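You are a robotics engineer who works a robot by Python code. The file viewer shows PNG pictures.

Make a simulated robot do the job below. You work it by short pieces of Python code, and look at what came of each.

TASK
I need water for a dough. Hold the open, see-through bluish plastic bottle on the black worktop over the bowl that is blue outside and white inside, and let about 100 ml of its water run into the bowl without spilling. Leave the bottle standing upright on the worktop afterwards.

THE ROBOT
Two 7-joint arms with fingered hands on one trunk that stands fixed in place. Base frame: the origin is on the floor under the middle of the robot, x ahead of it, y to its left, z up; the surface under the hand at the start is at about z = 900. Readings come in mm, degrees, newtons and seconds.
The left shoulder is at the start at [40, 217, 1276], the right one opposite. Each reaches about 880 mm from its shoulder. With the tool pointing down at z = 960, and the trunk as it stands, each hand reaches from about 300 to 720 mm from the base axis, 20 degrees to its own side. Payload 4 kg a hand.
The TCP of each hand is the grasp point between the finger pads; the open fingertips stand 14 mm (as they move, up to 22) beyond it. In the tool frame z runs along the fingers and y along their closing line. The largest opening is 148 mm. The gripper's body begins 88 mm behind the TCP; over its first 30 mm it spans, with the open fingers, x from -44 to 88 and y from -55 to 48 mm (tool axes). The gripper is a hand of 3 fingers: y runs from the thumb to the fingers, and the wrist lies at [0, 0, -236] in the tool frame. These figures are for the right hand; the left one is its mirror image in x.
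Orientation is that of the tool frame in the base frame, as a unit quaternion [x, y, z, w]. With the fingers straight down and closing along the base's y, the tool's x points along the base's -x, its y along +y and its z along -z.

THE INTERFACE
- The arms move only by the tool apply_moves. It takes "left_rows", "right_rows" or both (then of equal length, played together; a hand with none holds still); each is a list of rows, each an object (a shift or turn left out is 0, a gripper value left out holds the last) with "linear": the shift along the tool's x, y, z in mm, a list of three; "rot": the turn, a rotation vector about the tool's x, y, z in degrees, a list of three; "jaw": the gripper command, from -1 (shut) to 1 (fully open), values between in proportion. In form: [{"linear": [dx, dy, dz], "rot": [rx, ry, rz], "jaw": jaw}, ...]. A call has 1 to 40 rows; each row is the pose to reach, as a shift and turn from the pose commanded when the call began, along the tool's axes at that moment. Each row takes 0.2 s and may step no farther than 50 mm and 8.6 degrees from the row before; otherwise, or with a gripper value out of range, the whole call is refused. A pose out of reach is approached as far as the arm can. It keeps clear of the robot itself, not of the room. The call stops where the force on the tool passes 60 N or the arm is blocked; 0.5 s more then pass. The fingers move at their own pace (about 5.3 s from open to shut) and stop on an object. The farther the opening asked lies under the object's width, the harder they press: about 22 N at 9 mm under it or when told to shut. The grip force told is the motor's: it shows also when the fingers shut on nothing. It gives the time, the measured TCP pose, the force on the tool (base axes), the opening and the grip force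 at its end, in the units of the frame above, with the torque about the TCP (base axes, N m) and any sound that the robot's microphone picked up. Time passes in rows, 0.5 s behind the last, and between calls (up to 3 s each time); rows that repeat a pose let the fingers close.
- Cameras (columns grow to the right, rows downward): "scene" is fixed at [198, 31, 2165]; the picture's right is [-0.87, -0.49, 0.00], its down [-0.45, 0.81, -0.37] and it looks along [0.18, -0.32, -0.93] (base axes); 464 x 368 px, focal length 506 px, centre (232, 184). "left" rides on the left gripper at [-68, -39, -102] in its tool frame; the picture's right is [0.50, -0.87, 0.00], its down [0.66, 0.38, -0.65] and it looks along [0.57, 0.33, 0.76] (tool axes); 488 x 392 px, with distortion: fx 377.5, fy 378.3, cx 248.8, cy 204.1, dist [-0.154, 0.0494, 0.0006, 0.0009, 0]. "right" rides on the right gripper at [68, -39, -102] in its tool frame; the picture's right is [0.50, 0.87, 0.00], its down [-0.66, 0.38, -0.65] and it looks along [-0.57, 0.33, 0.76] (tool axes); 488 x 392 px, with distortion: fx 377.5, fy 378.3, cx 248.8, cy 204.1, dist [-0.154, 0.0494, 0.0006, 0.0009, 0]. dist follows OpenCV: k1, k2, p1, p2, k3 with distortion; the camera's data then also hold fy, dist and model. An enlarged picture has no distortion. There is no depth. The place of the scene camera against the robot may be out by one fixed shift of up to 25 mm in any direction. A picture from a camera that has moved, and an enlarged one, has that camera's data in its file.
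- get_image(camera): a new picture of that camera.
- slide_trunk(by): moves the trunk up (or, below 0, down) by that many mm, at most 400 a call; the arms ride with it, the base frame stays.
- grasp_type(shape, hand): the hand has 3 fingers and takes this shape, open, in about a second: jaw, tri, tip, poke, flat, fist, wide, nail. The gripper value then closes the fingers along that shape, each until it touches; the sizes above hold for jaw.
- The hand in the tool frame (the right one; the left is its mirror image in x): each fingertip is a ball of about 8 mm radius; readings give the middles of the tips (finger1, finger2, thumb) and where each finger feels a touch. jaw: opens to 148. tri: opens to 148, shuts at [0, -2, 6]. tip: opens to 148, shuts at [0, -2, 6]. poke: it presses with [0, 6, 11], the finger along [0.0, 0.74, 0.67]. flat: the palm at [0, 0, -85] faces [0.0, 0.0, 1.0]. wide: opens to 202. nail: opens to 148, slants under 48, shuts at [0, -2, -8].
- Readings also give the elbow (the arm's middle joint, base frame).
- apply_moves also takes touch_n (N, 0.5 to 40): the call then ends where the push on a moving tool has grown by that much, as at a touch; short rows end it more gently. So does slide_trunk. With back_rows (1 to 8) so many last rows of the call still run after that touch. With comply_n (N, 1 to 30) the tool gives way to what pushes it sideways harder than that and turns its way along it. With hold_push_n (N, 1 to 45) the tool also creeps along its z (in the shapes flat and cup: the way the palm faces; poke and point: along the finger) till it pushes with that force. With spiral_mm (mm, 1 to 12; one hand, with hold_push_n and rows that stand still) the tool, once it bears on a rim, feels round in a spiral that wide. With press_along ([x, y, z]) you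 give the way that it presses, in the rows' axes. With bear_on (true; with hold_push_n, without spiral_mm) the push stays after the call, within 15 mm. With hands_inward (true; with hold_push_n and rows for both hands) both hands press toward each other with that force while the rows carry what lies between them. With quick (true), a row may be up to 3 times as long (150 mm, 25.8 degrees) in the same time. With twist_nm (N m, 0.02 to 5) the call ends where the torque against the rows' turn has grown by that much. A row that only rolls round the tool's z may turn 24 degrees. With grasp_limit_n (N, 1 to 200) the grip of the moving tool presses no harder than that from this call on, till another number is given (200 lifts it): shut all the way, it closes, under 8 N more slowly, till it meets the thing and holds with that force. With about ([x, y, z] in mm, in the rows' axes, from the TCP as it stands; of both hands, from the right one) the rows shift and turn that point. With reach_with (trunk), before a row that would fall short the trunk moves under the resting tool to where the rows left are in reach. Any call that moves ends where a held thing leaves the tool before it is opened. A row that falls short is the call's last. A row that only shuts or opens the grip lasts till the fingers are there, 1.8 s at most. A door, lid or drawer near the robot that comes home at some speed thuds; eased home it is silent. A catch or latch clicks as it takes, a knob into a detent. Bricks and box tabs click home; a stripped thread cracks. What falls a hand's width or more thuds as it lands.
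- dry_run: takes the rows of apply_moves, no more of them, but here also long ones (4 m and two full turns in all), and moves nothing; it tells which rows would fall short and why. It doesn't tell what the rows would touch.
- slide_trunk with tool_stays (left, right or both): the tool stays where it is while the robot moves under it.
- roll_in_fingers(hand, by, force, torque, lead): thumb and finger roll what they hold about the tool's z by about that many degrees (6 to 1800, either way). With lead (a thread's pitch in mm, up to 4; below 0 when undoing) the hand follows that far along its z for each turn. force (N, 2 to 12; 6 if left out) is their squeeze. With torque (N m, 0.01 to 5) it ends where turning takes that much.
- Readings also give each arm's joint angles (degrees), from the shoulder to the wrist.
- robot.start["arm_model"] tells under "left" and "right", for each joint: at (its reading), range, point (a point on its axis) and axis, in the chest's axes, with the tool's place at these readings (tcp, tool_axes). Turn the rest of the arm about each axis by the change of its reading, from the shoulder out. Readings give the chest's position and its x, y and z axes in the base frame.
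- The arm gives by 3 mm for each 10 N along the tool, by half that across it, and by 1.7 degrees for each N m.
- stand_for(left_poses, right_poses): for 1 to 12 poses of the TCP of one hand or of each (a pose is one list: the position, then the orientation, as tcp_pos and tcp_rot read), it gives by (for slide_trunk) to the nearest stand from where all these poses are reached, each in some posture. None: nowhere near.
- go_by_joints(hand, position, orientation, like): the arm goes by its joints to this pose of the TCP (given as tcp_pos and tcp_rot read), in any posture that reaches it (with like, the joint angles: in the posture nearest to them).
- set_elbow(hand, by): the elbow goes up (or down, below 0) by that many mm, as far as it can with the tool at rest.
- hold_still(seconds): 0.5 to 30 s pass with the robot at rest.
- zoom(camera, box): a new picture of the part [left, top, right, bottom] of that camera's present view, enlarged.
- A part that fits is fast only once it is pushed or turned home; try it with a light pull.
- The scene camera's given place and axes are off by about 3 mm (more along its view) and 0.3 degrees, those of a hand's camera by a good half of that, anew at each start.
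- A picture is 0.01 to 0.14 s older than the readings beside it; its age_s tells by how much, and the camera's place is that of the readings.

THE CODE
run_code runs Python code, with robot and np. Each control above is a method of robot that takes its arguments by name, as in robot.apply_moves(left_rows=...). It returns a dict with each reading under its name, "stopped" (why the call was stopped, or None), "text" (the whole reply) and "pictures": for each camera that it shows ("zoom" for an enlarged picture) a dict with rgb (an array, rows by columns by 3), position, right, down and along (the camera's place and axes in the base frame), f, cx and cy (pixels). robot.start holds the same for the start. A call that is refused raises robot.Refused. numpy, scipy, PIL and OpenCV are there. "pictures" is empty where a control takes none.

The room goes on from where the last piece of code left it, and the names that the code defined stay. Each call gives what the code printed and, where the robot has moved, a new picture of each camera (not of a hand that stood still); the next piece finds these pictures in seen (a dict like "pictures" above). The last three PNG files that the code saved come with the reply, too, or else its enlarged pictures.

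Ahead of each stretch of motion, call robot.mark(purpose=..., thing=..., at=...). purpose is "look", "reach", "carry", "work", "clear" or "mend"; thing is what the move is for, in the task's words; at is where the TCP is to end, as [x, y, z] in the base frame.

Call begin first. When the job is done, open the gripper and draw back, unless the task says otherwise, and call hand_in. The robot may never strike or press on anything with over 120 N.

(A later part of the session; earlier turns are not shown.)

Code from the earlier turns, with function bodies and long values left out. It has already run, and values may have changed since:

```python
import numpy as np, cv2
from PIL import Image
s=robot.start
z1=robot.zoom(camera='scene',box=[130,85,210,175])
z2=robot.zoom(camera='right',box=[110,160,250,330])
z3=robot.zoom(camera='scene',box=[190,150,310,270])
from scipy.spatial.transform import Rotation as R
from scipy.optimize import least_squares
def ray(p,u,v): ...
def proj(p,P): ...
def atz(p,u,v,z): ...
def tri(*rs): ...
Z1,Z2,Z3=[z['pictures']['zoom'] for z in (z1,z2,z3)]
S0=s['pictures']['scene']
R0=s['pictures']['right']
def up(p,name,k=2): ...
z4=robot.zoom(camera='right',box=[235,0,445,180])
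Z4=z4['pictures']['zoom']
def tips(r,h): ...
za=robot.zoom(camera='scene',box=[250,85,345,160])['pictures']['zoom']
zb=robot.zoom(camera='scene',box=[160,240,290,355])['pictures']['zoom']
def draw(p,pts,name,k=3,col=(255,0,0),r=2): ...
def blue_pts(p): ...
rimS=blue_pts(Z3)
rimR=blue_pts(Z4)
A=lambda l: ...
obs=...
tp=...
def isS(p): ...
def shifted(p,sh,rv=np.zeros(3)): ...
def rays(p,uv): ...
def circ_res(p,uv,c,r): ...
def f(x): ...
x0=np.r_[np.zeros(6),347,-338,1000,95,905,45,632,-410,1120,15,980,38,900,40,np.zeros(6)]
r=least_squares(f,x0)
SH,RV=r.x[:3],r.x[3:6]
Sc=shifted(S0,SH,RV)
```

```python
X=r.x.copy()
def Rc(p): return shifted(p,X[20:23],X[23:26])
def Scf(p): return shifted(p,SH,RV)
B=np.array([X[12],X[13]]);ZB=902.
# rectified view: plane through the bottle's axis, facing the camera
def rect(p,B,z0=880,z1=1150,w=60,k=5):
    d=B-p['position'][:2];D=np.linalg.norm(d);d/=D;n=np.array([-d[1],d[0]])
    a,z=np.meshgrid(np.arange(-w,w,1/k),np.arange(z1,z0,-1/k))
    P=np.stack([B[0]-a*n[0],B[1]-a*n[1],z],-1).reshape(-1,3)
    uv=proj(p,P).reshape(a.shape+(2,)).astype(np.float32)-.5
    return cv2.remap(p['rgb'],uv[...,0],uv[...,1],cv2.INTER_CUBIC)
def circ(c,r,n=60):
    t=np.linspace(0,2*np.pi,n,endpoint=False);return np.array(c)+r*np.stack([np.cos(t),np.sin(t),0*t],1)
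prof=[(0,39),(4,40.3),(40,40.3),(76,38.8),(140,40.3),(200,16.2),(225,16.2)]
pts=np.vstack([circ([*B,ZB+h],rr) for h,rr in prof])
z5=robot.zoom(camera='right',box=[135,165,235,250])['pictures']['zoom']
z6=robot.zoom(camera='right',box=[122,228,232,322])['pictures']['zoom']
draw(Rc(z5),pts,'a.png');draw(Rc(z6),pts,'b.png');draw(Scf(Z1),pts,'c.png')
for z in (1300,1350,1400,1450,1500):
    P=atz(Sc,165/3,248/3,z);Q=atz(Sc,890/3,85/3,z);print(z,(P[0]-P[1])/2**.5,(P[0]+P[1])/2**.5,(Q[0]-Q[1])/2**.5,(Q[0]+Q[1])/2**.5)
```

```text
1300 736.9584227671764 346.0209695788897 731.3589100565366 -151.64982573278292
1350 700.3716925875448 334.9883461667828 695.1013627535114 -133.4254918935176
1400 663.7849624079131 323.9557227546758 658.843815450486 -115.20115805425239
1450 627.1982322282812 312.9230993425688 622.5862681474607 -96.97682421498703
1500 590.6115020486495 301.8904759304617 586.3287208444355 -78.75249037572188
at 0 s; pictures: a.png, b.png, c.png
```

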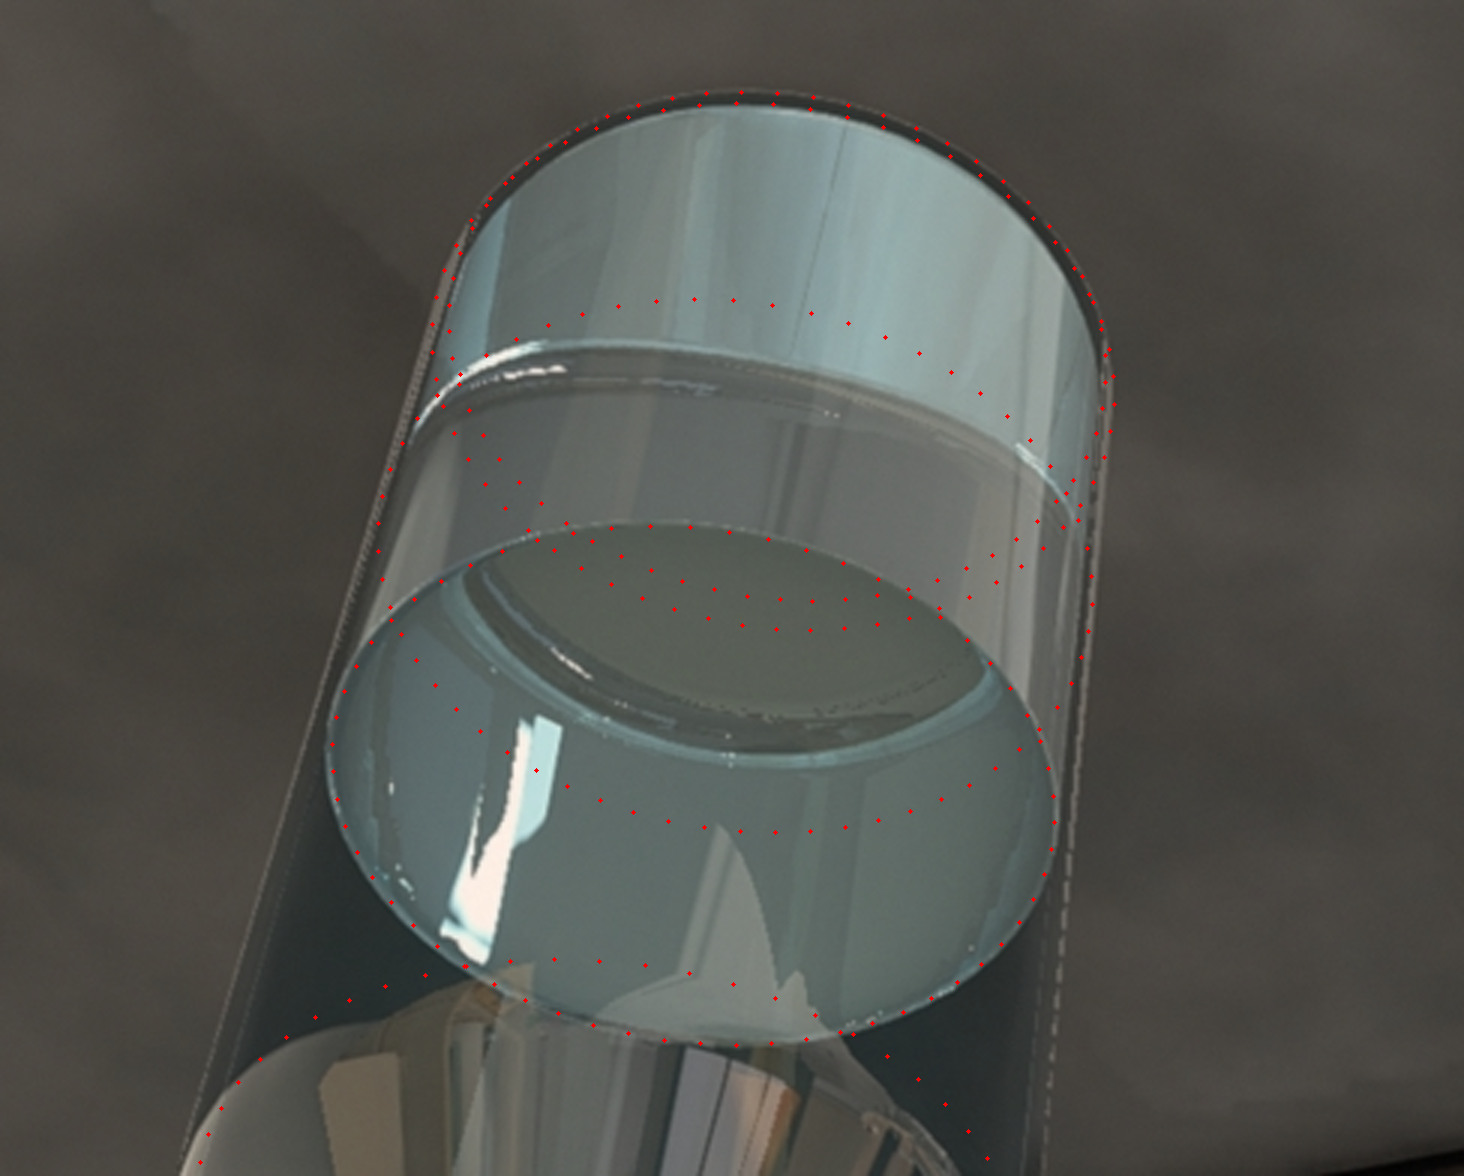

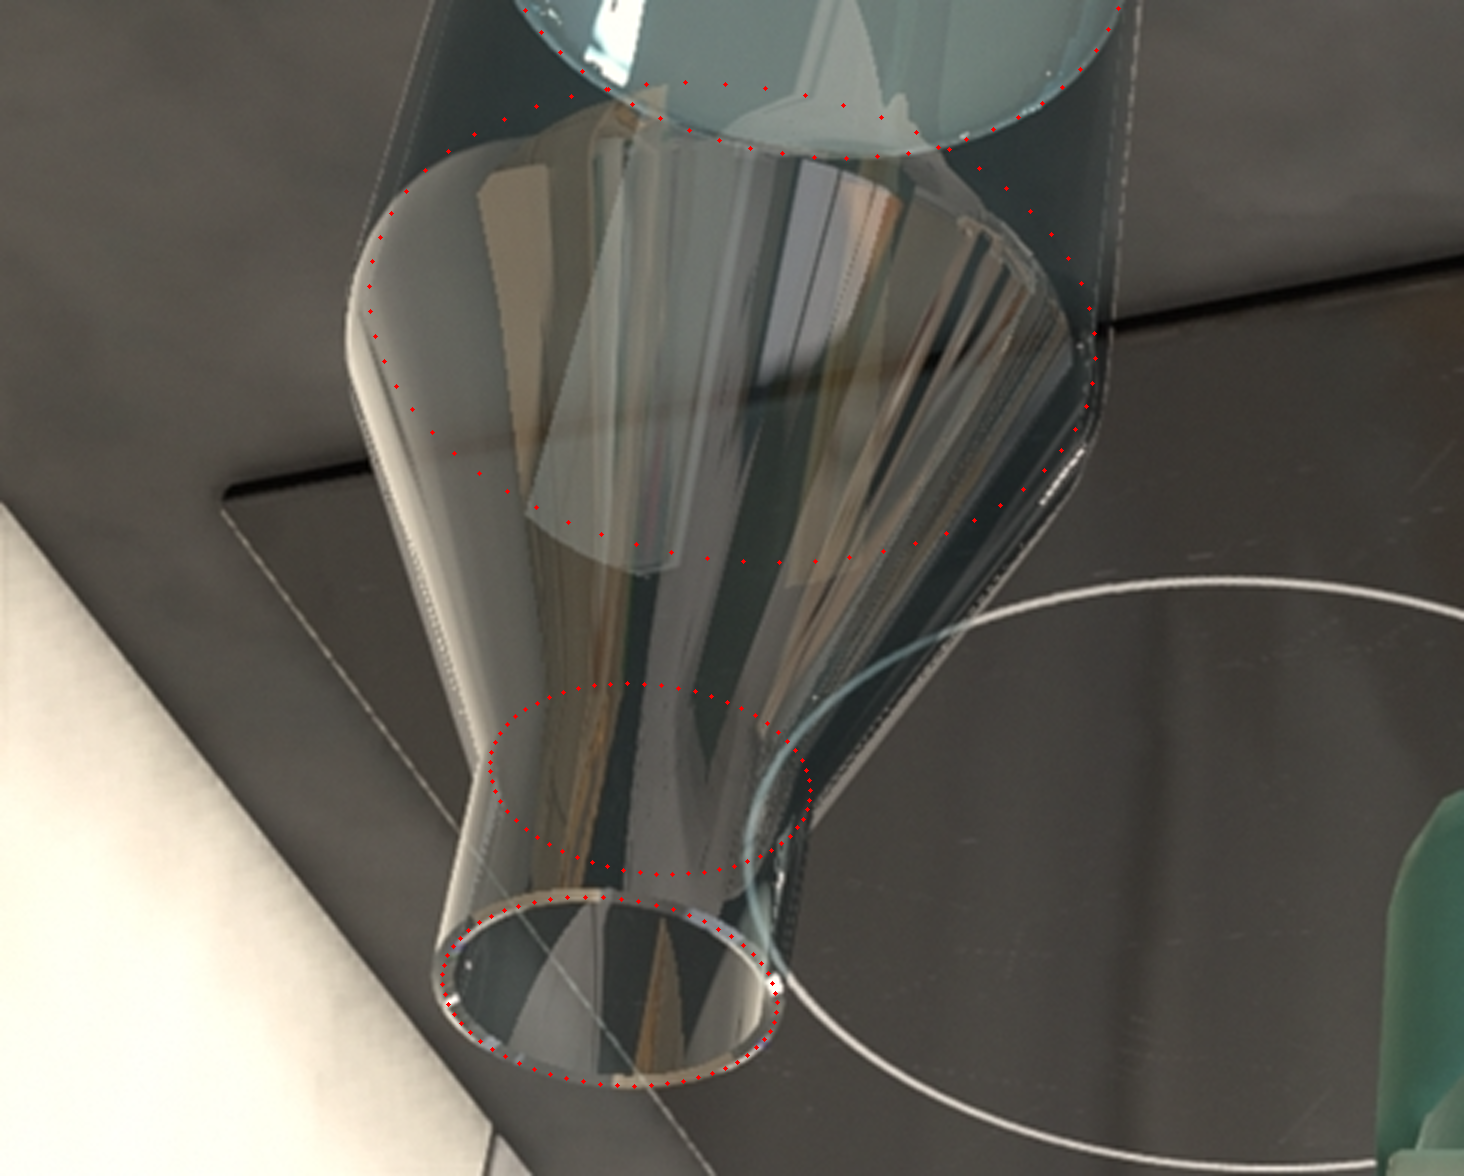

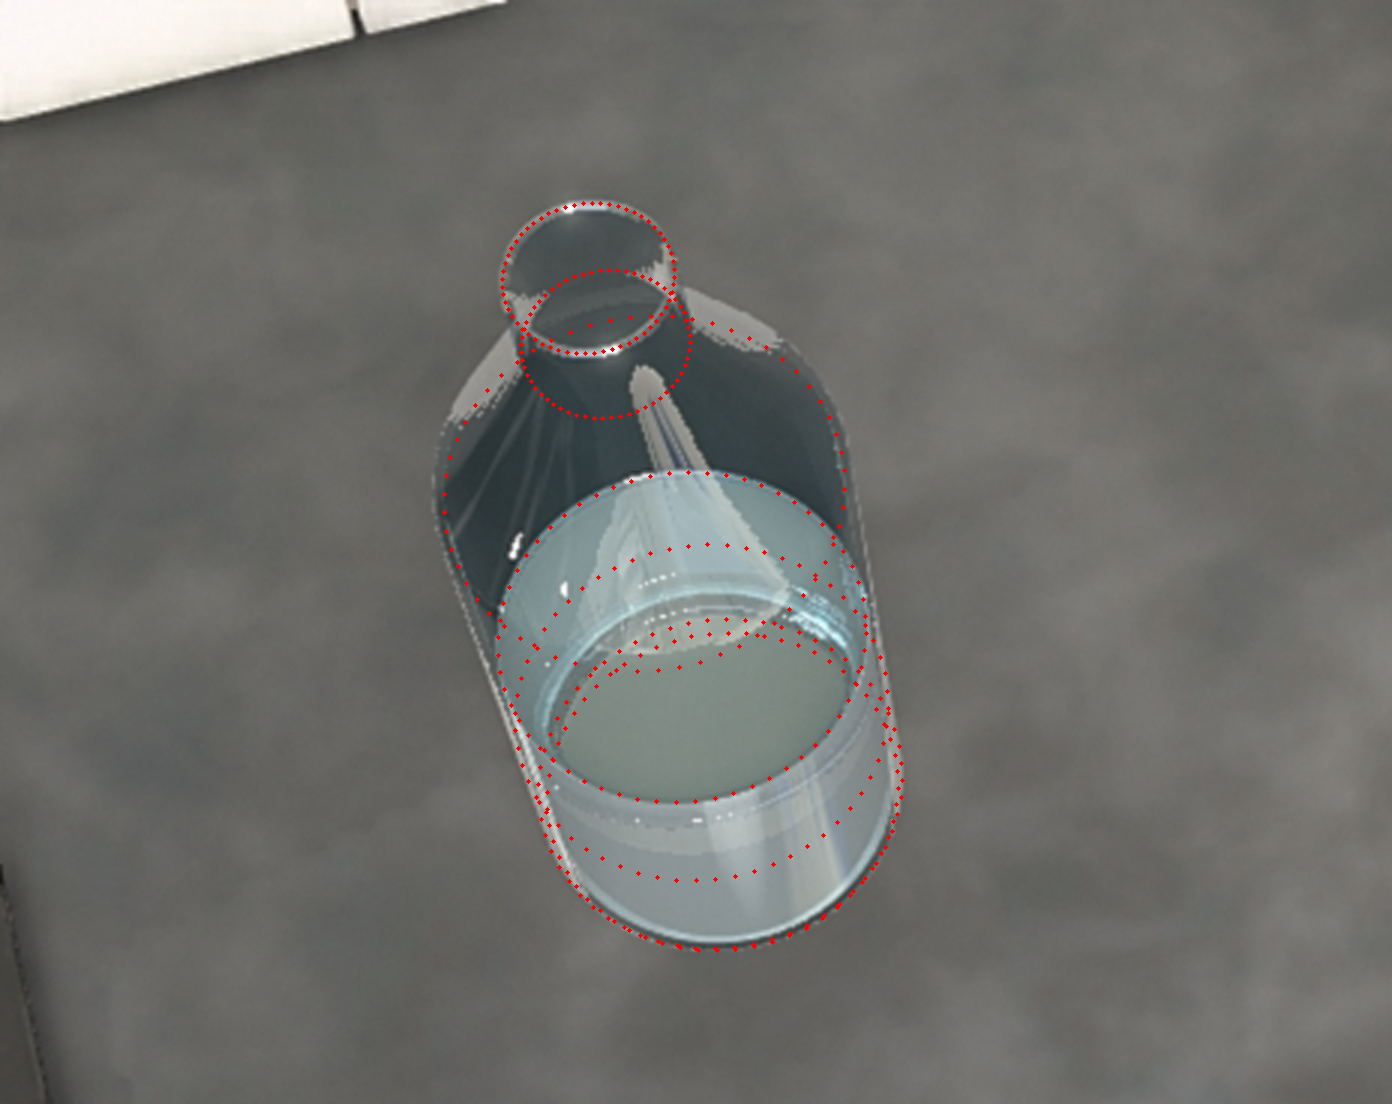

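```python
AM=s['arm_model'];CH=np.array(s['chest position']);CA=np.array(s['chest axes'])
def fk(h,q,dz=0):
    m=AM[h];Rm=np.eye(3);t=np.zeros(3);pts=[]
    for i in range(7):
        p=np.array(m['point'][i]);a=np.array(m['axis'][i]);a/=np.linalg.norm(a)
        pts.append(Rm@p+t)
        Ri=R.from_rotvec(a*np.radians(q[i]-m['at'][i])).as_matrix()
        t=Rm@(p-Ri@p)+t;Rm=Rm@Ri
    tcp=Rm@np.array(m['tcp'])+t;Rt=Rm@np.array(m['tool_axes']).T
    o=CH+[0,0,dz]
    return o+CA.T@tcp,R.from_matrix(CA.T@Rt),o+np.array(pts)@CA
for h in('left','right'):
    p,Rt,pts=fk(h,AM[h]['at']);print(p,Rt.as_quat());print(pts)
def ori(h,head,pitch=0,roll=0):
    a=np.radians(head);z=np.array([np.cos(a),np.sin(a),0]);l=np.array([-np.sin(a),np.cos(a),0])
    x=np.array([0,0,-1.]) if h=='left' else np.array([0,0,1.])
    R0_=R.from_matrix(np.stack([x,np.cross(z,x),z],1))
    return R.from_rotvec(z*np.radians(roll))*R.from_rotvec(l*np.radians(pitch))*R0_
BOWL=np.array([X[6],X[7]])
for h,heads in(('left',(-45,-55,-65)),('right',(20,30,40))):
  for head in heads:
    for pitch in (0,8):
        Rg=ori(h,head,pitch);P=np.array([*B,ZB+80])-Rg.apply([0,-17,0])
        o=robot.stand_for(**{h+'_poses':[list(P)+list(Rg.as_quat())]})
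        print(h,head,pitch,P,o['text'])
```

```text
[ 304.2  -56.3 1296. ] [-0.  1. -0.  0.]
[[  39.3  145.5 1276.1]
 [  39.3  215.6 1276.2]
 [ 124.4  226.4 1344.3]
 [ 323.2  221.7 1507.7]
 [ 332.5  130.6 1528.5]
 [ 303.7  -56.  1531.6]
 [ 303.8  -56.1 1476.6]]
[ 304.5 -469.5 1283.4] [ 0.  1. -0.  0.]
[[  39.3 -147.3 1276.1]
 [  39.3 -217.5 1276.1]
 [  28.6 -309.4 1334.8]
 [  32.6 -522.7 1478.8]
 [ 123.2 -521.9 1503.6]
 [ 303.9 -469.5 1519.1]
 [ 304.1 -469.5 1464.1]]
left -45 0 [ 639.1 -392.4  982. ] by: None
left -45 8 [ 639.1 -392.4  982. ] by: None
left -55 0 [ 641.  -394.6  982. ] by: None
left -55 8 [ 641.  -394.6  982. ] by: None
left -65 0 [ 642.5 -397.2  982. ] by: None
left -65 8 [ 642.5 -397.2  982. ] by: None
right 20 0 [ 632.9 -420.4  982. ] by: -100.0
right 20 8 [ 632.9 -420.4  982. ] by: -100.0
right 30 0 [ 635.6 -419.1  982. ] by: -200.0
right 30 8 [ 635.6 -419.1  982. ] by: -200.0
right 40 0 [ 638.  -417.4  982. ] by: -300.0
right 40 8 [ 638.  -417.4  982. ] by: -200.0
at 0 s; pictures: scene
```

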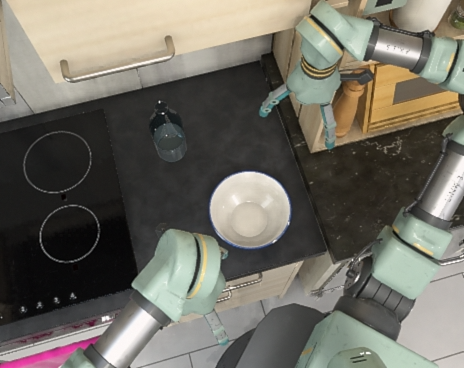

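```python
zs=robot.zoom(camera='scene',box=[250,0,464,170])['pictures']['zoom'];up(zs,'a.png',3)
zs2=robot.zoom(camera='scene',box=[220,170,464,368])['pictures']['zoom'];up(zs2,'b.png',2)
for head in range(-80,41,10):
    l=[]
    for pitch in (0,10,20):
        Rg=ori('right',head,pitch);P=np.array([*B,ZB+80])-Rg.apply([0,-17,0])
        l.append(robot.stand_for(right_poses=[list(P)+list(Rg.as_quat())])['text'])
    print(head,l)
```

```text
-80 ['by: -300.0', 'by: -200.0', 'by: -200.0']
-70 ['by: -200.0', 'by: -100.0', 'by: -100.0']
-60 ['by: -100.0', 'by: 0.0', 'by: 0.0']
-50 ['by: 0.0', 'by: 0.0', 'by: 0.0']
-40 ['by: 0.0', 'by: 0.0', 'by: 0.0']
-30 ['by: 0.0', 'by: 0.0', 'by: 0.0']
-20 ['by: 0.0', 'by: 0.0', 'by: 0.0']
-10 ['by: 0.0', 'by: 0.0', 'by: 0.0']
0 ['by: 0.0', 'by: 0.0', 'by: 0.0']
10 ['by: -100.0', 'by: 0.0', 'by: 0.0']
20 ['by: -100.0', 'by: -100.0', 'by: 0.0']
30 ['by: -200.0', 'by: -200.0', 'by: -200.0']
40 ['by: -300.0', 'by: -200.0', 'by: -200.0']
at 0 s; pictures: scene, a.png, b.png
```

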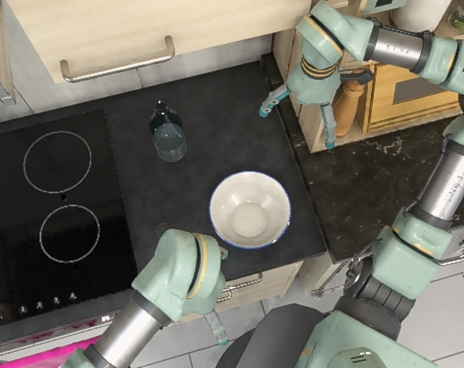

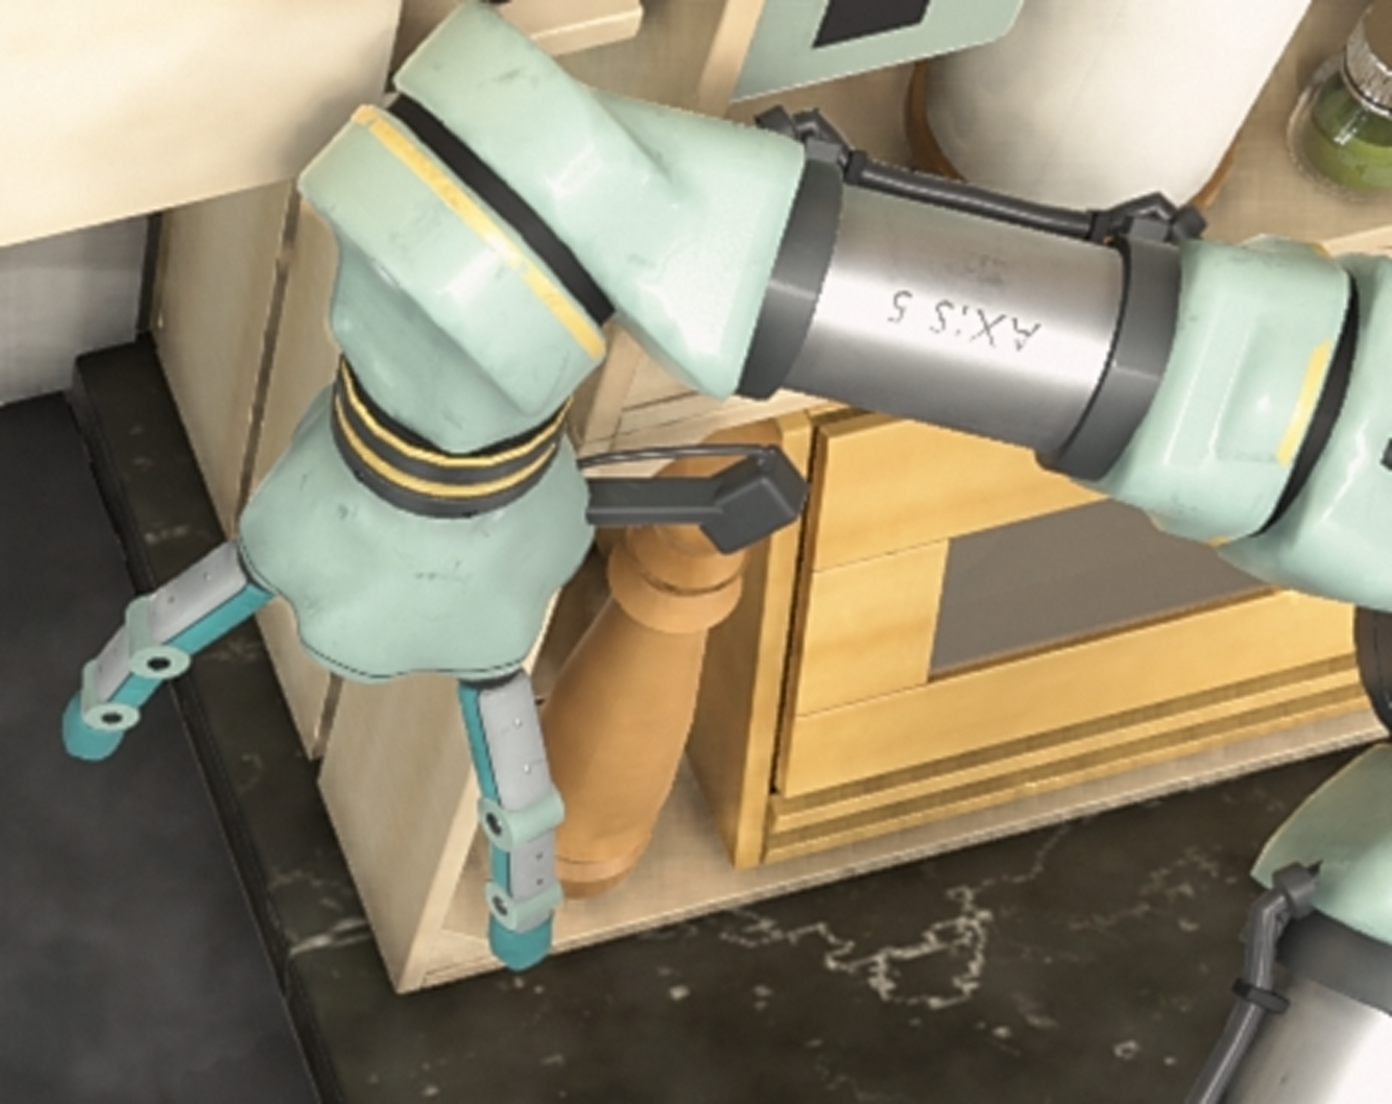

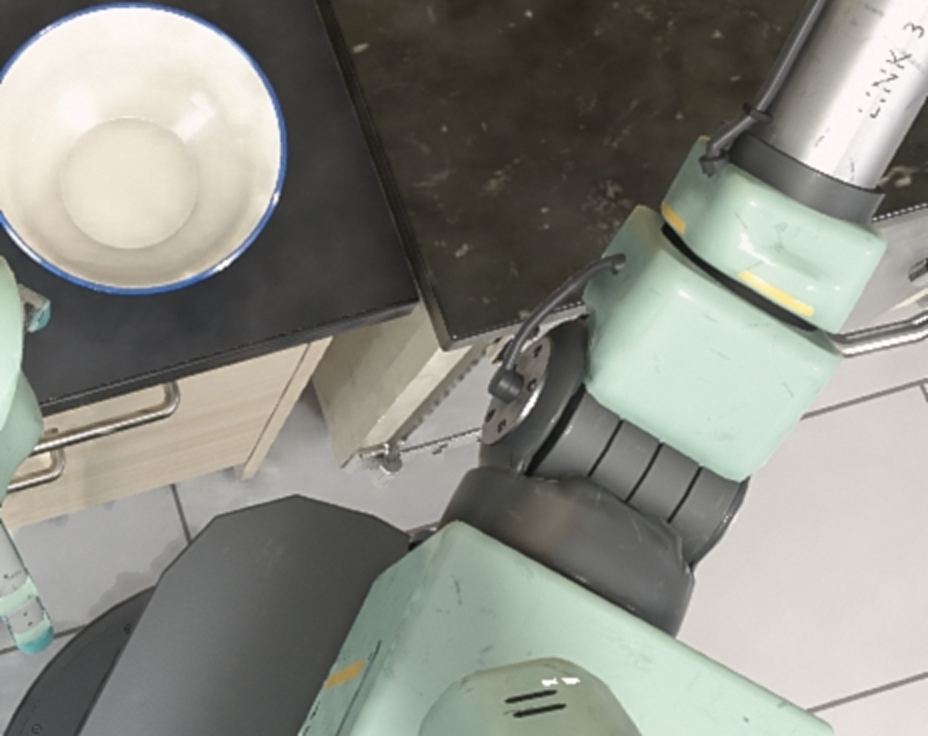

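```python
def uw(P): P=np.atleast_2d(P);return np.stack([(P[:,0]-P[:,1])/2**.5,(P[:,0]+P[:,1])/2**.5,P[:,2]],1)
def swivel(pts):
    S_,E,W=pts[1],pts[3],pts[5];a=(W-S_)/np.linalg.norm(W-S_)
    dn=np.array([0,0,-1.]);dn=dn-a*(dn@a);dn/=np.linalg.norm(dn);rt=np.cross(dn,a)
    e=E-S_;return np.degrees(np.arctan2(e@rt,e@dn))   # 0 = elbow down, 90 = out to the right, 180 = up
rg=np.array(AM['right']['range'])
def ik(P,Rt,sw,dz=0,q0=None,tries=6):
    def f(q):
        p,Rr,pts=fk('right',q,dz)
        return np.r_[p-P,np.degrees((Rr*Rt.inv()).as_rotvec())*4,((swivel(pts)-sw+180)%360-180)*1]
    rng=np.random.default_rng(0)
    for i in range(tries):
        q=np.array(q0 if q0 is not None else AM['right']['at'],float)
        if i: q=rng.uniform(rg[:,0],rg[:,1])*[.5,.5,.5,.8,1,1,1];q[5]=abs(q[5])
        r_=least_squares(f,np.clip(q,rg[:,0]+.1,rg[:,1]-.1),bounds=(rg[:,0],rg[:,1]),max_nfev=40)
        if r_.cost<0.5:return r_.x
    return None
def box_d(P,lo,hi): 
    q=uw(P);return np.linalg.norm(np.maximum(np.maximum(np.array(lo)-q,q-np.array(hi)),0),axis=1)
def seg(a,b,n): return a+(b-a)*np.linspace(0,1,n)[:,None]
def hand_sph(P,Rt,rr=82):
    loc=[([0,0,-236],62),([0,0,-200],48),([0,0,-160],35),([0,0,-115],50),([68,-39,-108],20)]
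    for a in(30,150,270):
        c,s_=np.cos(np.radians(a)),np.sin(np.radians(a))
        loc+=[([rr*c,rr*s_,6],9),([rr*c,rr*s_,-12],10),([(rr-6)*c,(rr-6)*s_,-40],11),([(rr+35)/2*c,(rr+35)/2*s_,-65],11)]
    return P+Rt.apply([l[0] for l in loc]),np.array([l[1] for l in loc],float)
def clear(C,Rr):
    rad=np.linalg.norm(C[:,:2]-BOWL,axis=1)
    return dict(top=round((C[:,2]-ZB-Rr).min()),bowl=round((np.hypot(np.maximum(rad-101,0),np.maximum(C[:,2]-990,0))-Rr).min()),
      shelf=round((box_d(C,[612,-900,900],[1000,-202,1900])-Rr).min()),cab=round((box_d(C,[600,-200,1340],[1000,900,2200])-Rr).min()))
def arm_sph(pts): return np.vstack([seg(pts[1],pts[3],8),seg(pts[4],pts[5],6)]),np.r_[np.full(8,55.),np.full(6,45.)]
print('start swivel',swivel(fk('right',AM['right']['at'])[2]))
import time;t0=time.time()
for head,pitch,dz in((20,8,0),(20,8,-100),(25,8,-150),(-55,8,0)):
    Rg=ori('right',head,pitch);P=np.array([*B,ZB+80])-Rg.apply([0,-17,0])
    print(head,pitch,dz,'hand',clear(*hand_sph(P,Rg,72)))
    for sw in(0,30,60,90,120,150):
        q=ik(P,Rg,sw,dz,tries=3)
        if q is None: print('  ',sw,None);continue
        pts=fk('right',q,dz)[2];print('  ',sw,q,pts[3],clear(*arm_sph(pts)))
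print(time.time()-t0)
```

```text
start swivel 103.66850382765455
20 8 0 hand {'top': 8, 'bowl': 22, 'shelf': 78, 'cab': 256}
   0 None
   30 [  15.4   31.3   11.5   79.1 -103.    47.1 -164. ] [ 150.  -412.1  986. ] {'top': 29, 'bowl': -1, 'shelf': 62, 'cab': 280}
   60 [  15.9   47.7  -13.9   79.1  -65.8   22.9 -168.2] [ 136.1 -482.8 1042.6] {'top': 68, 'bowl': 30, 'shelf': 29, 'cab': 275}
   90 [ 31.3  61.7 -51.8  79.1  31.3  16.3 117. ] [ 156.2 -527.8 1120. ] {'top': 68, 'bowl': 39, 'shelf': 3, 'cab': 202}
   120 [  67.7   64.4 -109.6   79.1   72.7   38.1   83.6] [ 204.9 -534.8 1197.4] {'top': 68, 'bowl': 39, 'shelf': -10, 'cab': 110}
   150 None
20 8 -100 hand {'top': 8, 'bowl': 22, 'shelf': 78, 'cab': 256}
   0 [ 27.   18.9  32.5  91.4  86.5 -80.9  64.6] [ 216.3 -351.2  884.4] {'top': -73, 'bowl': -45, 'shelf': 90, 'cab': 280}
   30 [ 19.   36.1  12.5  91.4  90.5 -53.5  65.4] [ 162.1 -437.8  910.2] {'top': -47, 'bowl': 9, 'shelf': 52, 'cab': 280}
   60 [ 18.7  54.6 -10.9  91.4  97.1 -25.7  62.6] [ 136.5 -511.9  980.7] {'top': 24, 'bowl': 32, 'shelf': 16, 'cab': 280}
   90 [ 40.3  70.5 -54.1  91.4  35.8   4.8 126. ] [ 146.4 -553.6 1077. ] {'top': 68, 'bowl': 39, 'shelf': -9, 'cab': 241}
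   120 [  96.5   69.6 -131.    91.4   84.8   31.3   81.2] [ 189.3 -551.8 1173.3] {'top': 68, 'bowl': 39, 'shelf': -15, 'cab': 137}
   150 None
25 8 -150 hand {'top': 8, 'bowl': 41, 'shelf': 72, 'cab': 256}
   0 [  32.6   22.9   31.3   90.3 -140.3   89.4 -161.8] [ 238.9 -374.1  861.7] {'top': -95, 'bowl': -41, 'shelf': 82, 'cab': 280}
   30 [  24.7   40.    11.7   90.3 -115.1   61.3 -144.7] [ 181.5 -457.   888. ] {'top': -69, 'bowl': 25, 'shelf': 35, 'cab': 280}
   60 [  24.9   58.4  -12.3   90.3  -88.    33.3 -137.3] [ 148.9 -525.1  959.8] {'top': 3, 'bowl': 50, 'shelf': -4, 'cab': 280}
   90 None
   120 [ 110.8   69.4 -141.3   90.3   67.7   29.1  102.4] [ 184.1 -552.8 1156.1] {'top': 68, 'bowl': 58, 'shelf': -20, 'cab': 154}
   150 [-55.8 127.8   3.   90.3  81.   56.9  91.6] [ 242.5 -505.  1228. ] {'top': 68, 'bowl': 58, 'shelf': 9, 'cab': 78}
-55 8 0 hand {'top': 8, 'bowl': 11, 'shelf': 296, 'cab': 256}
   0 [ 22.6   0.3   0.6  86.9  92.4  70.7 -47.5] [ 207.4 -219.6  950.5] {'top': -7, 'bowl': -35, 'shelf': 310, 'cab': 296}
   30 [ 26.3  17.7 -24.2  86.9  98.2  96.  -45.1] [ 219.5 -316.8  972.8] {'top': 16, 'bowl': -45, 'shelf': 213, 'cab': 296}
   60 [ 38.5  31.6 -53.6  86.9 106.3 118.2 -39.2] [ 254.9 -388.3 1034. ] {'top': 67, 'bowl': -21, 'shelf': 136, 'cab': 270}
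   90 [ 59.   37.3 -89.6  86.9 121.1 132.3 -26.3] [ 304.1 -414.9 1117.4] {'top': 68, 'bowl': 5, 'shelf': 106, 'cab': 186}
   120 [  79.6   31.9 -125.6   86.9  147.5  130.7   -1.6] [ 354.  -389.5 1200.9] {'top': 68, 'bowl': 21, 'shelf': 142, 'cab': 103}
   150 None
2.1524240970611572
at 0 s; pictures: none, as the robot has not moved
```

```python
from scipy.spatial.transform import Slerp
CMD=[np.array(s['right_tcp_pos'],float),R.from_quat(s['right_tcp_rot'])]
def mkrows(poses,jaws=None):
    P0,R0_=CMD;rows=[]
    for i,(P,Rr) in enumerate(poses):
        d=dict(linear=[float(v) for v in R0_.inv().apply(P-P0)],rot=[float(v) for v in np.degrees((R0_.inv()*Rr).as_rotvec())])
        if jaws is not None and jaws[i] is not None:d['jaw']=float(jaws[i])
        rows.append(d)
    return rows
def hand_sph(P,Rt,rr=82):
    loc=[([0,0,-236],50),([0,0,-200],45),([0,0,-160],32),([0,0,-115],50),([71,-40,-106],17)]
    for a in(30,150,270):
        c,s_=np.cos(np.radians(a)),np.sin(np.radians(a))
        loc+=[([rr*c,rr*s_,6],9),([(rr+82)/2*c,(rr+82)/2*s_,-12],10),([74*c,74*s_,-40],11),([55*c,55*s_,-65],11)]
    return P+Rt.apply([l[0] for l in loc]),np.array([l[1] for l in loc],float)
def arm_sph(pts): return np.vstack([seg(pts[1],pts[3],8),seg(pts[4],pts[5],8)]),np.r_[np.full(8,50.),np.full(8,38.)]
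for roll,head in((0,15),(180,23)):
    Rg=ori('right',head,12,0)*R.from_rotvec([0,0,np.radians(roll)])
    cb=np.array([0,-17,-5.]);G=np.array([*B,ZB+82]);Pg=G-Rg.apply(cb)
    hd=np.array([np.cos(np.radians(head)),np.sin(np.radians(head)),0])
    pre=Pg-hd*70+[0,0,60]
    sl=Slerp([0,1],R.concatenate([CMD[1],Rg]))
    poses=[(CMD[0]+(pre-CMD[0])*t,sl(t)) for t in(.25,.5,.75,1)]+[(Pg,Rg),(Pg+[0,0,60],Rg)]
    psi=97;m=np.array([np.cos(np.radians(psi)),np.sin(np.radians(psi)),0]);ax=np.cross([0,0,1],m)
    Ry=R.from_rotvec([0,0,np.radians(psi-90-head)])*Rg
    for th in(0,30,60,90):
        Rt=R.from_rotvec(ax*np.radians(th))*Ry;C=np.array([*BOWL,1050])-m*(143+(90-th)/3)
        poses.append((C-Rt.apply(cb),Rt))
    o=robot.dry_run(right_rows=mkrows(poses));print(roll,o['text'])
    q=None
    for P,Rt in poses:
        l=[]
        q=ik(P,Rt,75,0,q)
        print(P,clear(*hand_sph(P,Rt,66)),q,None if q is None else clear(*arm_sph(fk('right',q)[2])))
```

```text
0 every row is in reach
right fingertips at the last pose, as now bent (base frame): [[381.0, -403.0, 1109.0], [369.0, -544.0, 1109.0], [375.0, -474.0, 986.0]]
[ 374.3 -462.4 1221.8] {'top': 279, 'bowl': 205, 'shelf': 5, 'cab': -50} [ -44.5   97.7   67.8   91.1 -104.2  128.8   93.8] {'top': 324, 'bowl': 305, 'shelf': -35, 'cab': -38}
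[ 439.  -454.2 1162.2] {'top': 210, 'bowl': 125, 'shelf': -32, 'cab': -23} [ 26.1  83.8 -11.7  87.7 -81.   95.8 131.6] {'top': 296, 'bowl': 284, 'shelf': -38, 'cab': -11}
[ 503.8 -445.9 1102.6] {'top': 155, 'bowl': 80, 'shelf': -26, 'cab': 102} [ -5.1  72.3  10.2  94.6 -68.3  55.1 170.5] {'top': 216, 'bowl': 215, 'shelf': -38, 'cab': 114}
[ 568.6 -437.7 1043. ] {'top': 71, 'bowl': 57, 'shelf': 46, 'cab': 189} [  0.3  62.7  -6.9 102.6  68.5 -14.   90.4] {'top': 152, 'bowl': 83, 'shelf': 24, 'cab': 210}
[ 636.2 -419.5  983. ] {'top': 11, 'bowl': 24, 'shelf': 105, 'cab': 249} [ 21.3  56.4 -31.2  85.1  90.9  -5.6  60.8] {'top': 92, 'bowl': 35, 'shelf': 30, 'cab': 242}
[ 636.2 -419.5 1043. ] {'top': 71, 'bowl': 69, 'shelf': 105, 'cab': 189} [ 23.8  61.1 -29.8  92.4  60.8 -12.   99.1] {'top': 152, 'bowl': 81, 'shelf': 21, 'cab': 208}
[ 376.4 -519.3 1049. ] {'top': 77, 'bowl': 53, 'shelf': -1, 'cab': 189} [ 132.4  135.  -135.   117.9  105.8  -23.6   54.5] {'top': 144, 'bowl': 184, 'shelf': 83, 'cab': 240}
[ 375.  -507.6 1057.6] {'top': 111, 'bowl': 25, 'shelf': 15, 'cab': 191} [ 131.9  137.  -136.9  125.2   68.9  -18.2   57.3] {'top': 139, 'bowl': 166, 'shelf': 111, 'cab': 245}
[ 373.1 -491.9 1064.2] {'top': 89, 'bowl': 15, 'shelf': 25, 'cab': 201} [ 132.7  139.5 -141.5  129.9   28.4  -15.5   62.6] {'top': 126, 'bowl': 145, 'shelf': 138, 'cab': 265}
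[ 370.8 -473.7 1067. ] {'top': 80, 'bowl': 20, 'shelf': 44, 'cab': 225} [ 134.3  142.6 -147.   131.3   -9.8  -12.3   64.1] {'top': 110, 'bowl': 126, 'shelf': 157, 'cab': 291}
180 every row is in reach
right fingertips at the last pose, as now bent (base frame): [[369.0, -545.0, 993.0], [381.0, -403.0, 993.0], [375.0, -474.0, 1116.0]]
[ 372.2 -456.6 1221.8] {'top': 288, 'bowl': 200, 'shelf': 50, 'cab': -15} [   6.2   96.5   21.7  115.5 -113.7  113.7   76.7] {'top': 324, 'bowl': 312, 'shelf': 45, 'cab': 16}
[ 435.  -442.4 1162.2] {'top': 213, 'bowl': 125, 'shelf': 41, 'cab': 0} [ -41.1   84.6   59.   121.5 -115.2   81.6   85.1] {'top': 307, 'bowl': 298, 'shelf': 41, 'cab': 12}
[ 497.7 -428.3 1102.6] {'top': 141, 'bowl': 59, 'shelf': 32, 'cab': 69} [ -14.4   73.3   19.5  118.  -118.5   49.8   84. ] {'top': 225, 'bowl': 207, 'shelf': 30, 'cab': 81}
[ 560.5 -414.2 1043. ] {'top': 71, 'bowl': 50, 'shelf': 42, 'cab': 198} [  0.8  62.9  -6.9 101.1 -82.6  17.8  44.8] {'top': 152, 'bowl': 87, 'shelf': 19, 'cab': 210}
[ 624.9 -386.8  983. ] {'top': 11, 'bowl': 22, 'shelf': 106, 'cab': 258} [ 21.1  56.4 -31.2  85.6 -58.   12.4  19.2] {'top': 92, 'bowl': 34, 'shelf': 31, 'cab': 242}
[ 624.9 -386.8 1043. ] {'top': 71, 'bowl': 67, 'shelf': 106, 'cab': 198} [ 23.6  61.1 -29.8  92.9 -88.7  14.1  54.4] {'top': 152, 'bowl': 79, 'shelf': 23, 'cab': 208}
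[ 372.3 -485.5 1049. ] {'top': 77, 'bowl': 10, 'shelf': 27, 'cab': 212} [ 132.1  137.  -137.1  124.5 -101.8   21.9   57.7] {'top': 138, 'bowl': 166, 'shelf': 109, 'cab': 246}
[ 371.4 -478.4 1040.6] {'top': 58, 'bowl': 37, 'shelf': 21, 'cab': 239} [ 133.1  139.7 -141.9  128.5 -135.1   17.8   58.9] {'top': 125, 'bowl': 144, 'shelf': 134, 'cab': 268}
[ 371.  -475.  1034.8] {'top': 61, 'bowl': 35, 'shelf': 22, 'cab': 226} None None
[ 370.8 -473.7 1033. ] {'top': 81, 'bowl': -5, 'shelf': 34, 'cab': 223} [-44.1  35.6  28.5 126.5 139.4   8.1  80.9] {'top': 90, 'bowl': 112, 'shelf': 157, 'cab': 320}
at 0 s; pictures: scene
```

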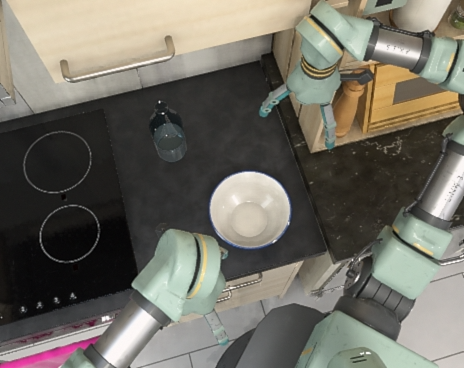

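```python
e1=robot.zoom(camera='right',box=[398,0,488,72])['pictures']['zoom']
e2=robot.zoom(camera='scene',box=[285,205,365,275])['pictures']['zoom']
e3=robot.zoom(camera='right',box=[0,0,90,72])['pictures']['zoom']
up(e1,'a.png',2);up(e2,'b.png',2);up(e3,'c.png',2)
```

```text
at 0 s; pictures: a.png, b.png, c.png
```

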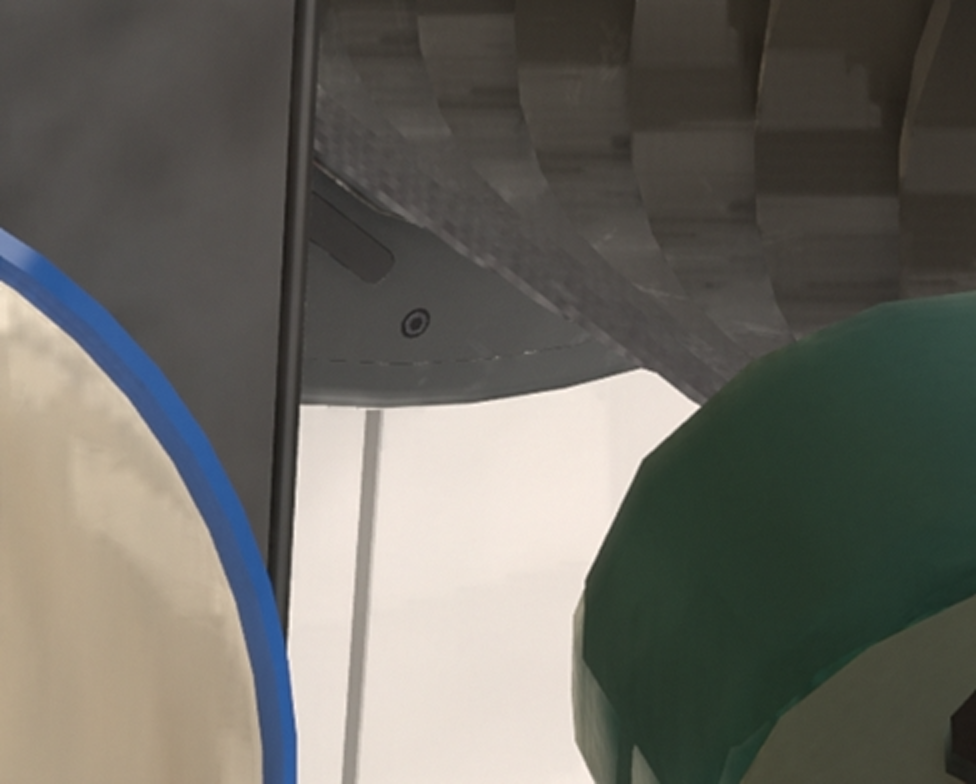

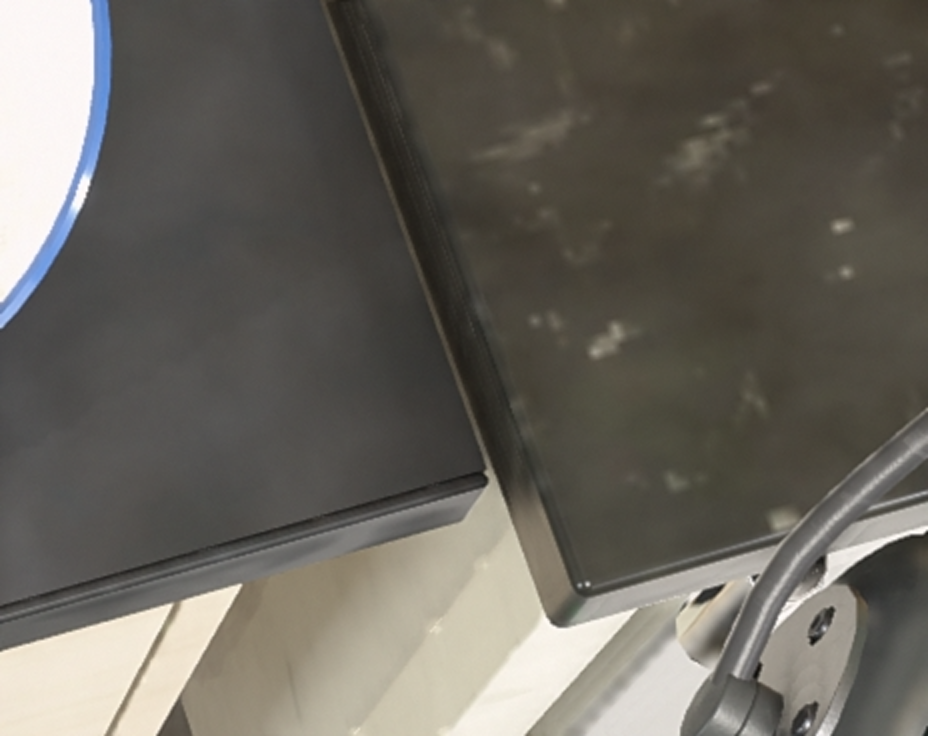

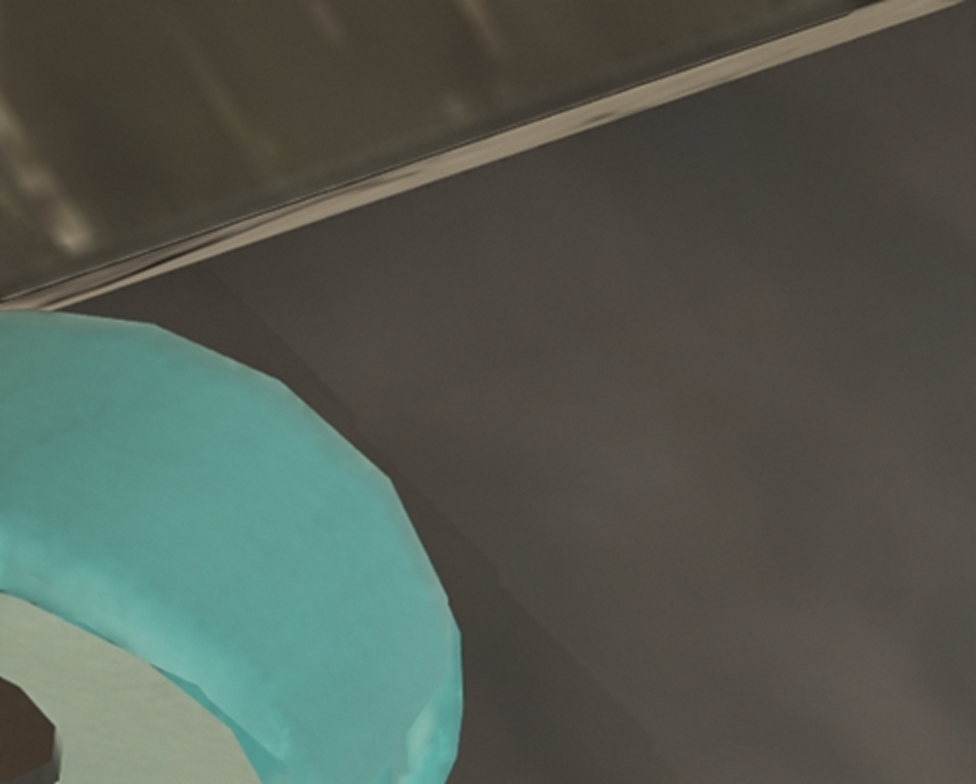

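```python
for z in(900,920,940,960):
    print(z,'hand',uw(atz(Rc(e3),60/2,280/2,z)),uw(atz(Rc(e3),850/2,8/2,z)),'scene top',uw(atz(Scf(e2),575/2,588/2,z)),uw(atz(Scf(e2),350/2,5/2,z)),'scene low',uw(atz(Scf(e2),552/2,622/2,z)),'corner',uw(atz(Scf(zs),400/3,992/3,z)),atz(Scf(zs),400/3,992/3,z))
print(uw(atz(Scf(e2),487/2,478/2,902)))
print('marble',tri(ray(Rc(e3),72/2,240/2),ray(Scf(za),665/3,895/3)))
```

```text
900 hand [[ 865.6 -159.2  900. ]] [[ 748.  -159.6  900. ]] scene top [[ 318.  -165.9  900. ]] [[ 471.6 -162.5  900. ]] scene low [[ 311.8 -157.8  900. ]] corner [[ 617.3 -204.7  900. ]] [ 291.8 -581.2  900. ]
920 hand [[ 851.8 -160.5  920. ]] [[ 739.1 -160.9  920. ]] scene top [[ 314.8 -160.7  920. ]] [[ 465.9 -157.4  920. ]] scene low [[ 308.6 -152.7  920. ]] corner [[ 609.3 -198.9  920. ]] [ 290.2 -571.4  920. ]
940 hand [[ 838.  -161.8  940. ]] [[ 730.2 -162.1  940. ]] scene top [[ 311.5 -155.5  940. ]] [[ 460.2 -152.2  940. ]] scene low [[ 305.5 -147.7  940. ]] corner [[ 601.2 -193.1  940. ]] [ 288.6 -561.7  940. ]
960 hand [[ 824.3 -163.   960. ]] [[ 721.3 -163.4  960. ]] scene top [[ 308.3 -150.3  960. ]] [[ 454.5 -147.1  960. ]] scene low [[ 302.3 -142.6  960. ]] corner [[ 593.2 -187.3  960. ]] [ 287.  -551.9  960. ]
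[[ 348.6 -154.2  902. ]]
marble (array([ 315.6, -514.9, 1195.4]), [np.float64(72.516378889279), np.float64(72.5163788892789)])
at 0 s; pictures: none, as the robot has not moved
```

```python
def O(head,pitch): return ori('right',head,pitch,0)*R.from_rotvec([0,0,np.pi])
def ease(t): return t*t*(3-2*t)
LOG=[]
def go(poses,jaws=None,**kw):
    o=robot.apply_moves(right_rows=mkrows(poses,jaws),**kw);LOG.append(o)
    if o['stopped'] is None: CMD[0],CMD[1]=np.array(poses[-1][0],float),poses[-1][1]
    else: CMD[0],CMD[1]=np.array(o['right_tcp_pos'],float),R.from_quat(o['right_tcp_rot'])
    return o
def rep(o):
    print('\n'.join(l for l in o['text'].split('\n') if not l.startswith('left')))
    print('err',np.array(o['right_tcp_pos'])-CMD[0],np.round(np.degrees((R.from_quat(o['right_tcp_rot'])*CMD[1].inv()).as_rotvec()),2).tolist())
def mins(poses,rr=82):
    cs=[clear(*hand_sph(P,Rt,rr)) for P,Rt in poses];return {k:min(c[k] for c in cs) for k in cs[0]}
Rg=O(20,13);cb=np.array([0,-17,-5.]);G=np.array([*B,ZB+82]);Pg=G-Rg.apply(cb)
print(Pg,mins([(Pg,Rg)],74))
Rp=O(12,17);Pp=G+[0,0,70]-Rp.apply([0,-20,0])-95*np.array([np.cos(np.radians(12)),np.sin(np.radians(12)),0])
W0=CMD[0]+CMD[1].apply([0,0,-236]);W1=Pp+Rp.apply([0,0,-236]);print(Pp,W1)
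sl=Slerp([0,1],R.concatenate([CMD[1],Rp]));N=18
poses=[]
for i in range(1,N+1):
    t=ease(i/N);Rt=sl(t);poses.append((W0+(W1-W0)*t+Rt.apply([0,0,236]),Rt))
print(mins(poses));d=robot.dry_run(right_rows=mkrows(poses));print(d['text'])
if 'every row' in d['text']:
    robot.mark(purpose='reach',thing='bluish plastic bottle',at=[float(v) for v in Pg])
    o=go(poses);rep(o)
```

```text
[ 625.8 -386.7  982.9] {'top': 8, 'bowl': 15, 'shelf': 113, 'cab': 254}
[ 530.  -404.6 1054. ] [ 309.2 -451.5 1123. ]
{'top': 73, 'bowl': 19, 'shelf': 22, 'cab': -14}
every row is in reach
right fingertips at the last pose, as now bent (base frame): [[505.0, -367.0, 985.0], [546.0, -359.0, 1121.0], [551.0, -483.0, 1053.0]]
t: 5.8
right_tcp_pos: [526.1, -403.2, 1056.1]
right_tcp_rot: [-0.084, 0.799, 0.064, 0.592]
right_contact_force: [0.1, 0.2, -0.4]
right_wrist_torque: [0.0, 0.04, -0.01]
right_grip_width: 148.2
right_grasp_force: 0.1
right_shape: jaw
right_fingertips: [[70.2, 41.0, 6.5], [-70.9, 40.4, 6.4], [-0.1, -81.6, 5.8]]
right_joint angles: [-10.0, 67.4, -1.0, 119.8, -161.9, 27.6, 125.0]
right_elbow: [45.9, -551.8, 1134.7]
right joints allow a turn about the tool's z of: [150.0, -300.0]
trunk travel left (down, up): [-446.0, 60.0]
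chest position: [3.2, -3.7, 1275.7]
chest axes: [[1.0, 0.0, -0.0031], [0.0, 1.0, 0.0022], [0.0031, -0.0022, 1.0]]
err [-3.9  1.4  2.1] [0.18, -0.05, 0.12]
at 6 s; pictures: scene, right
```

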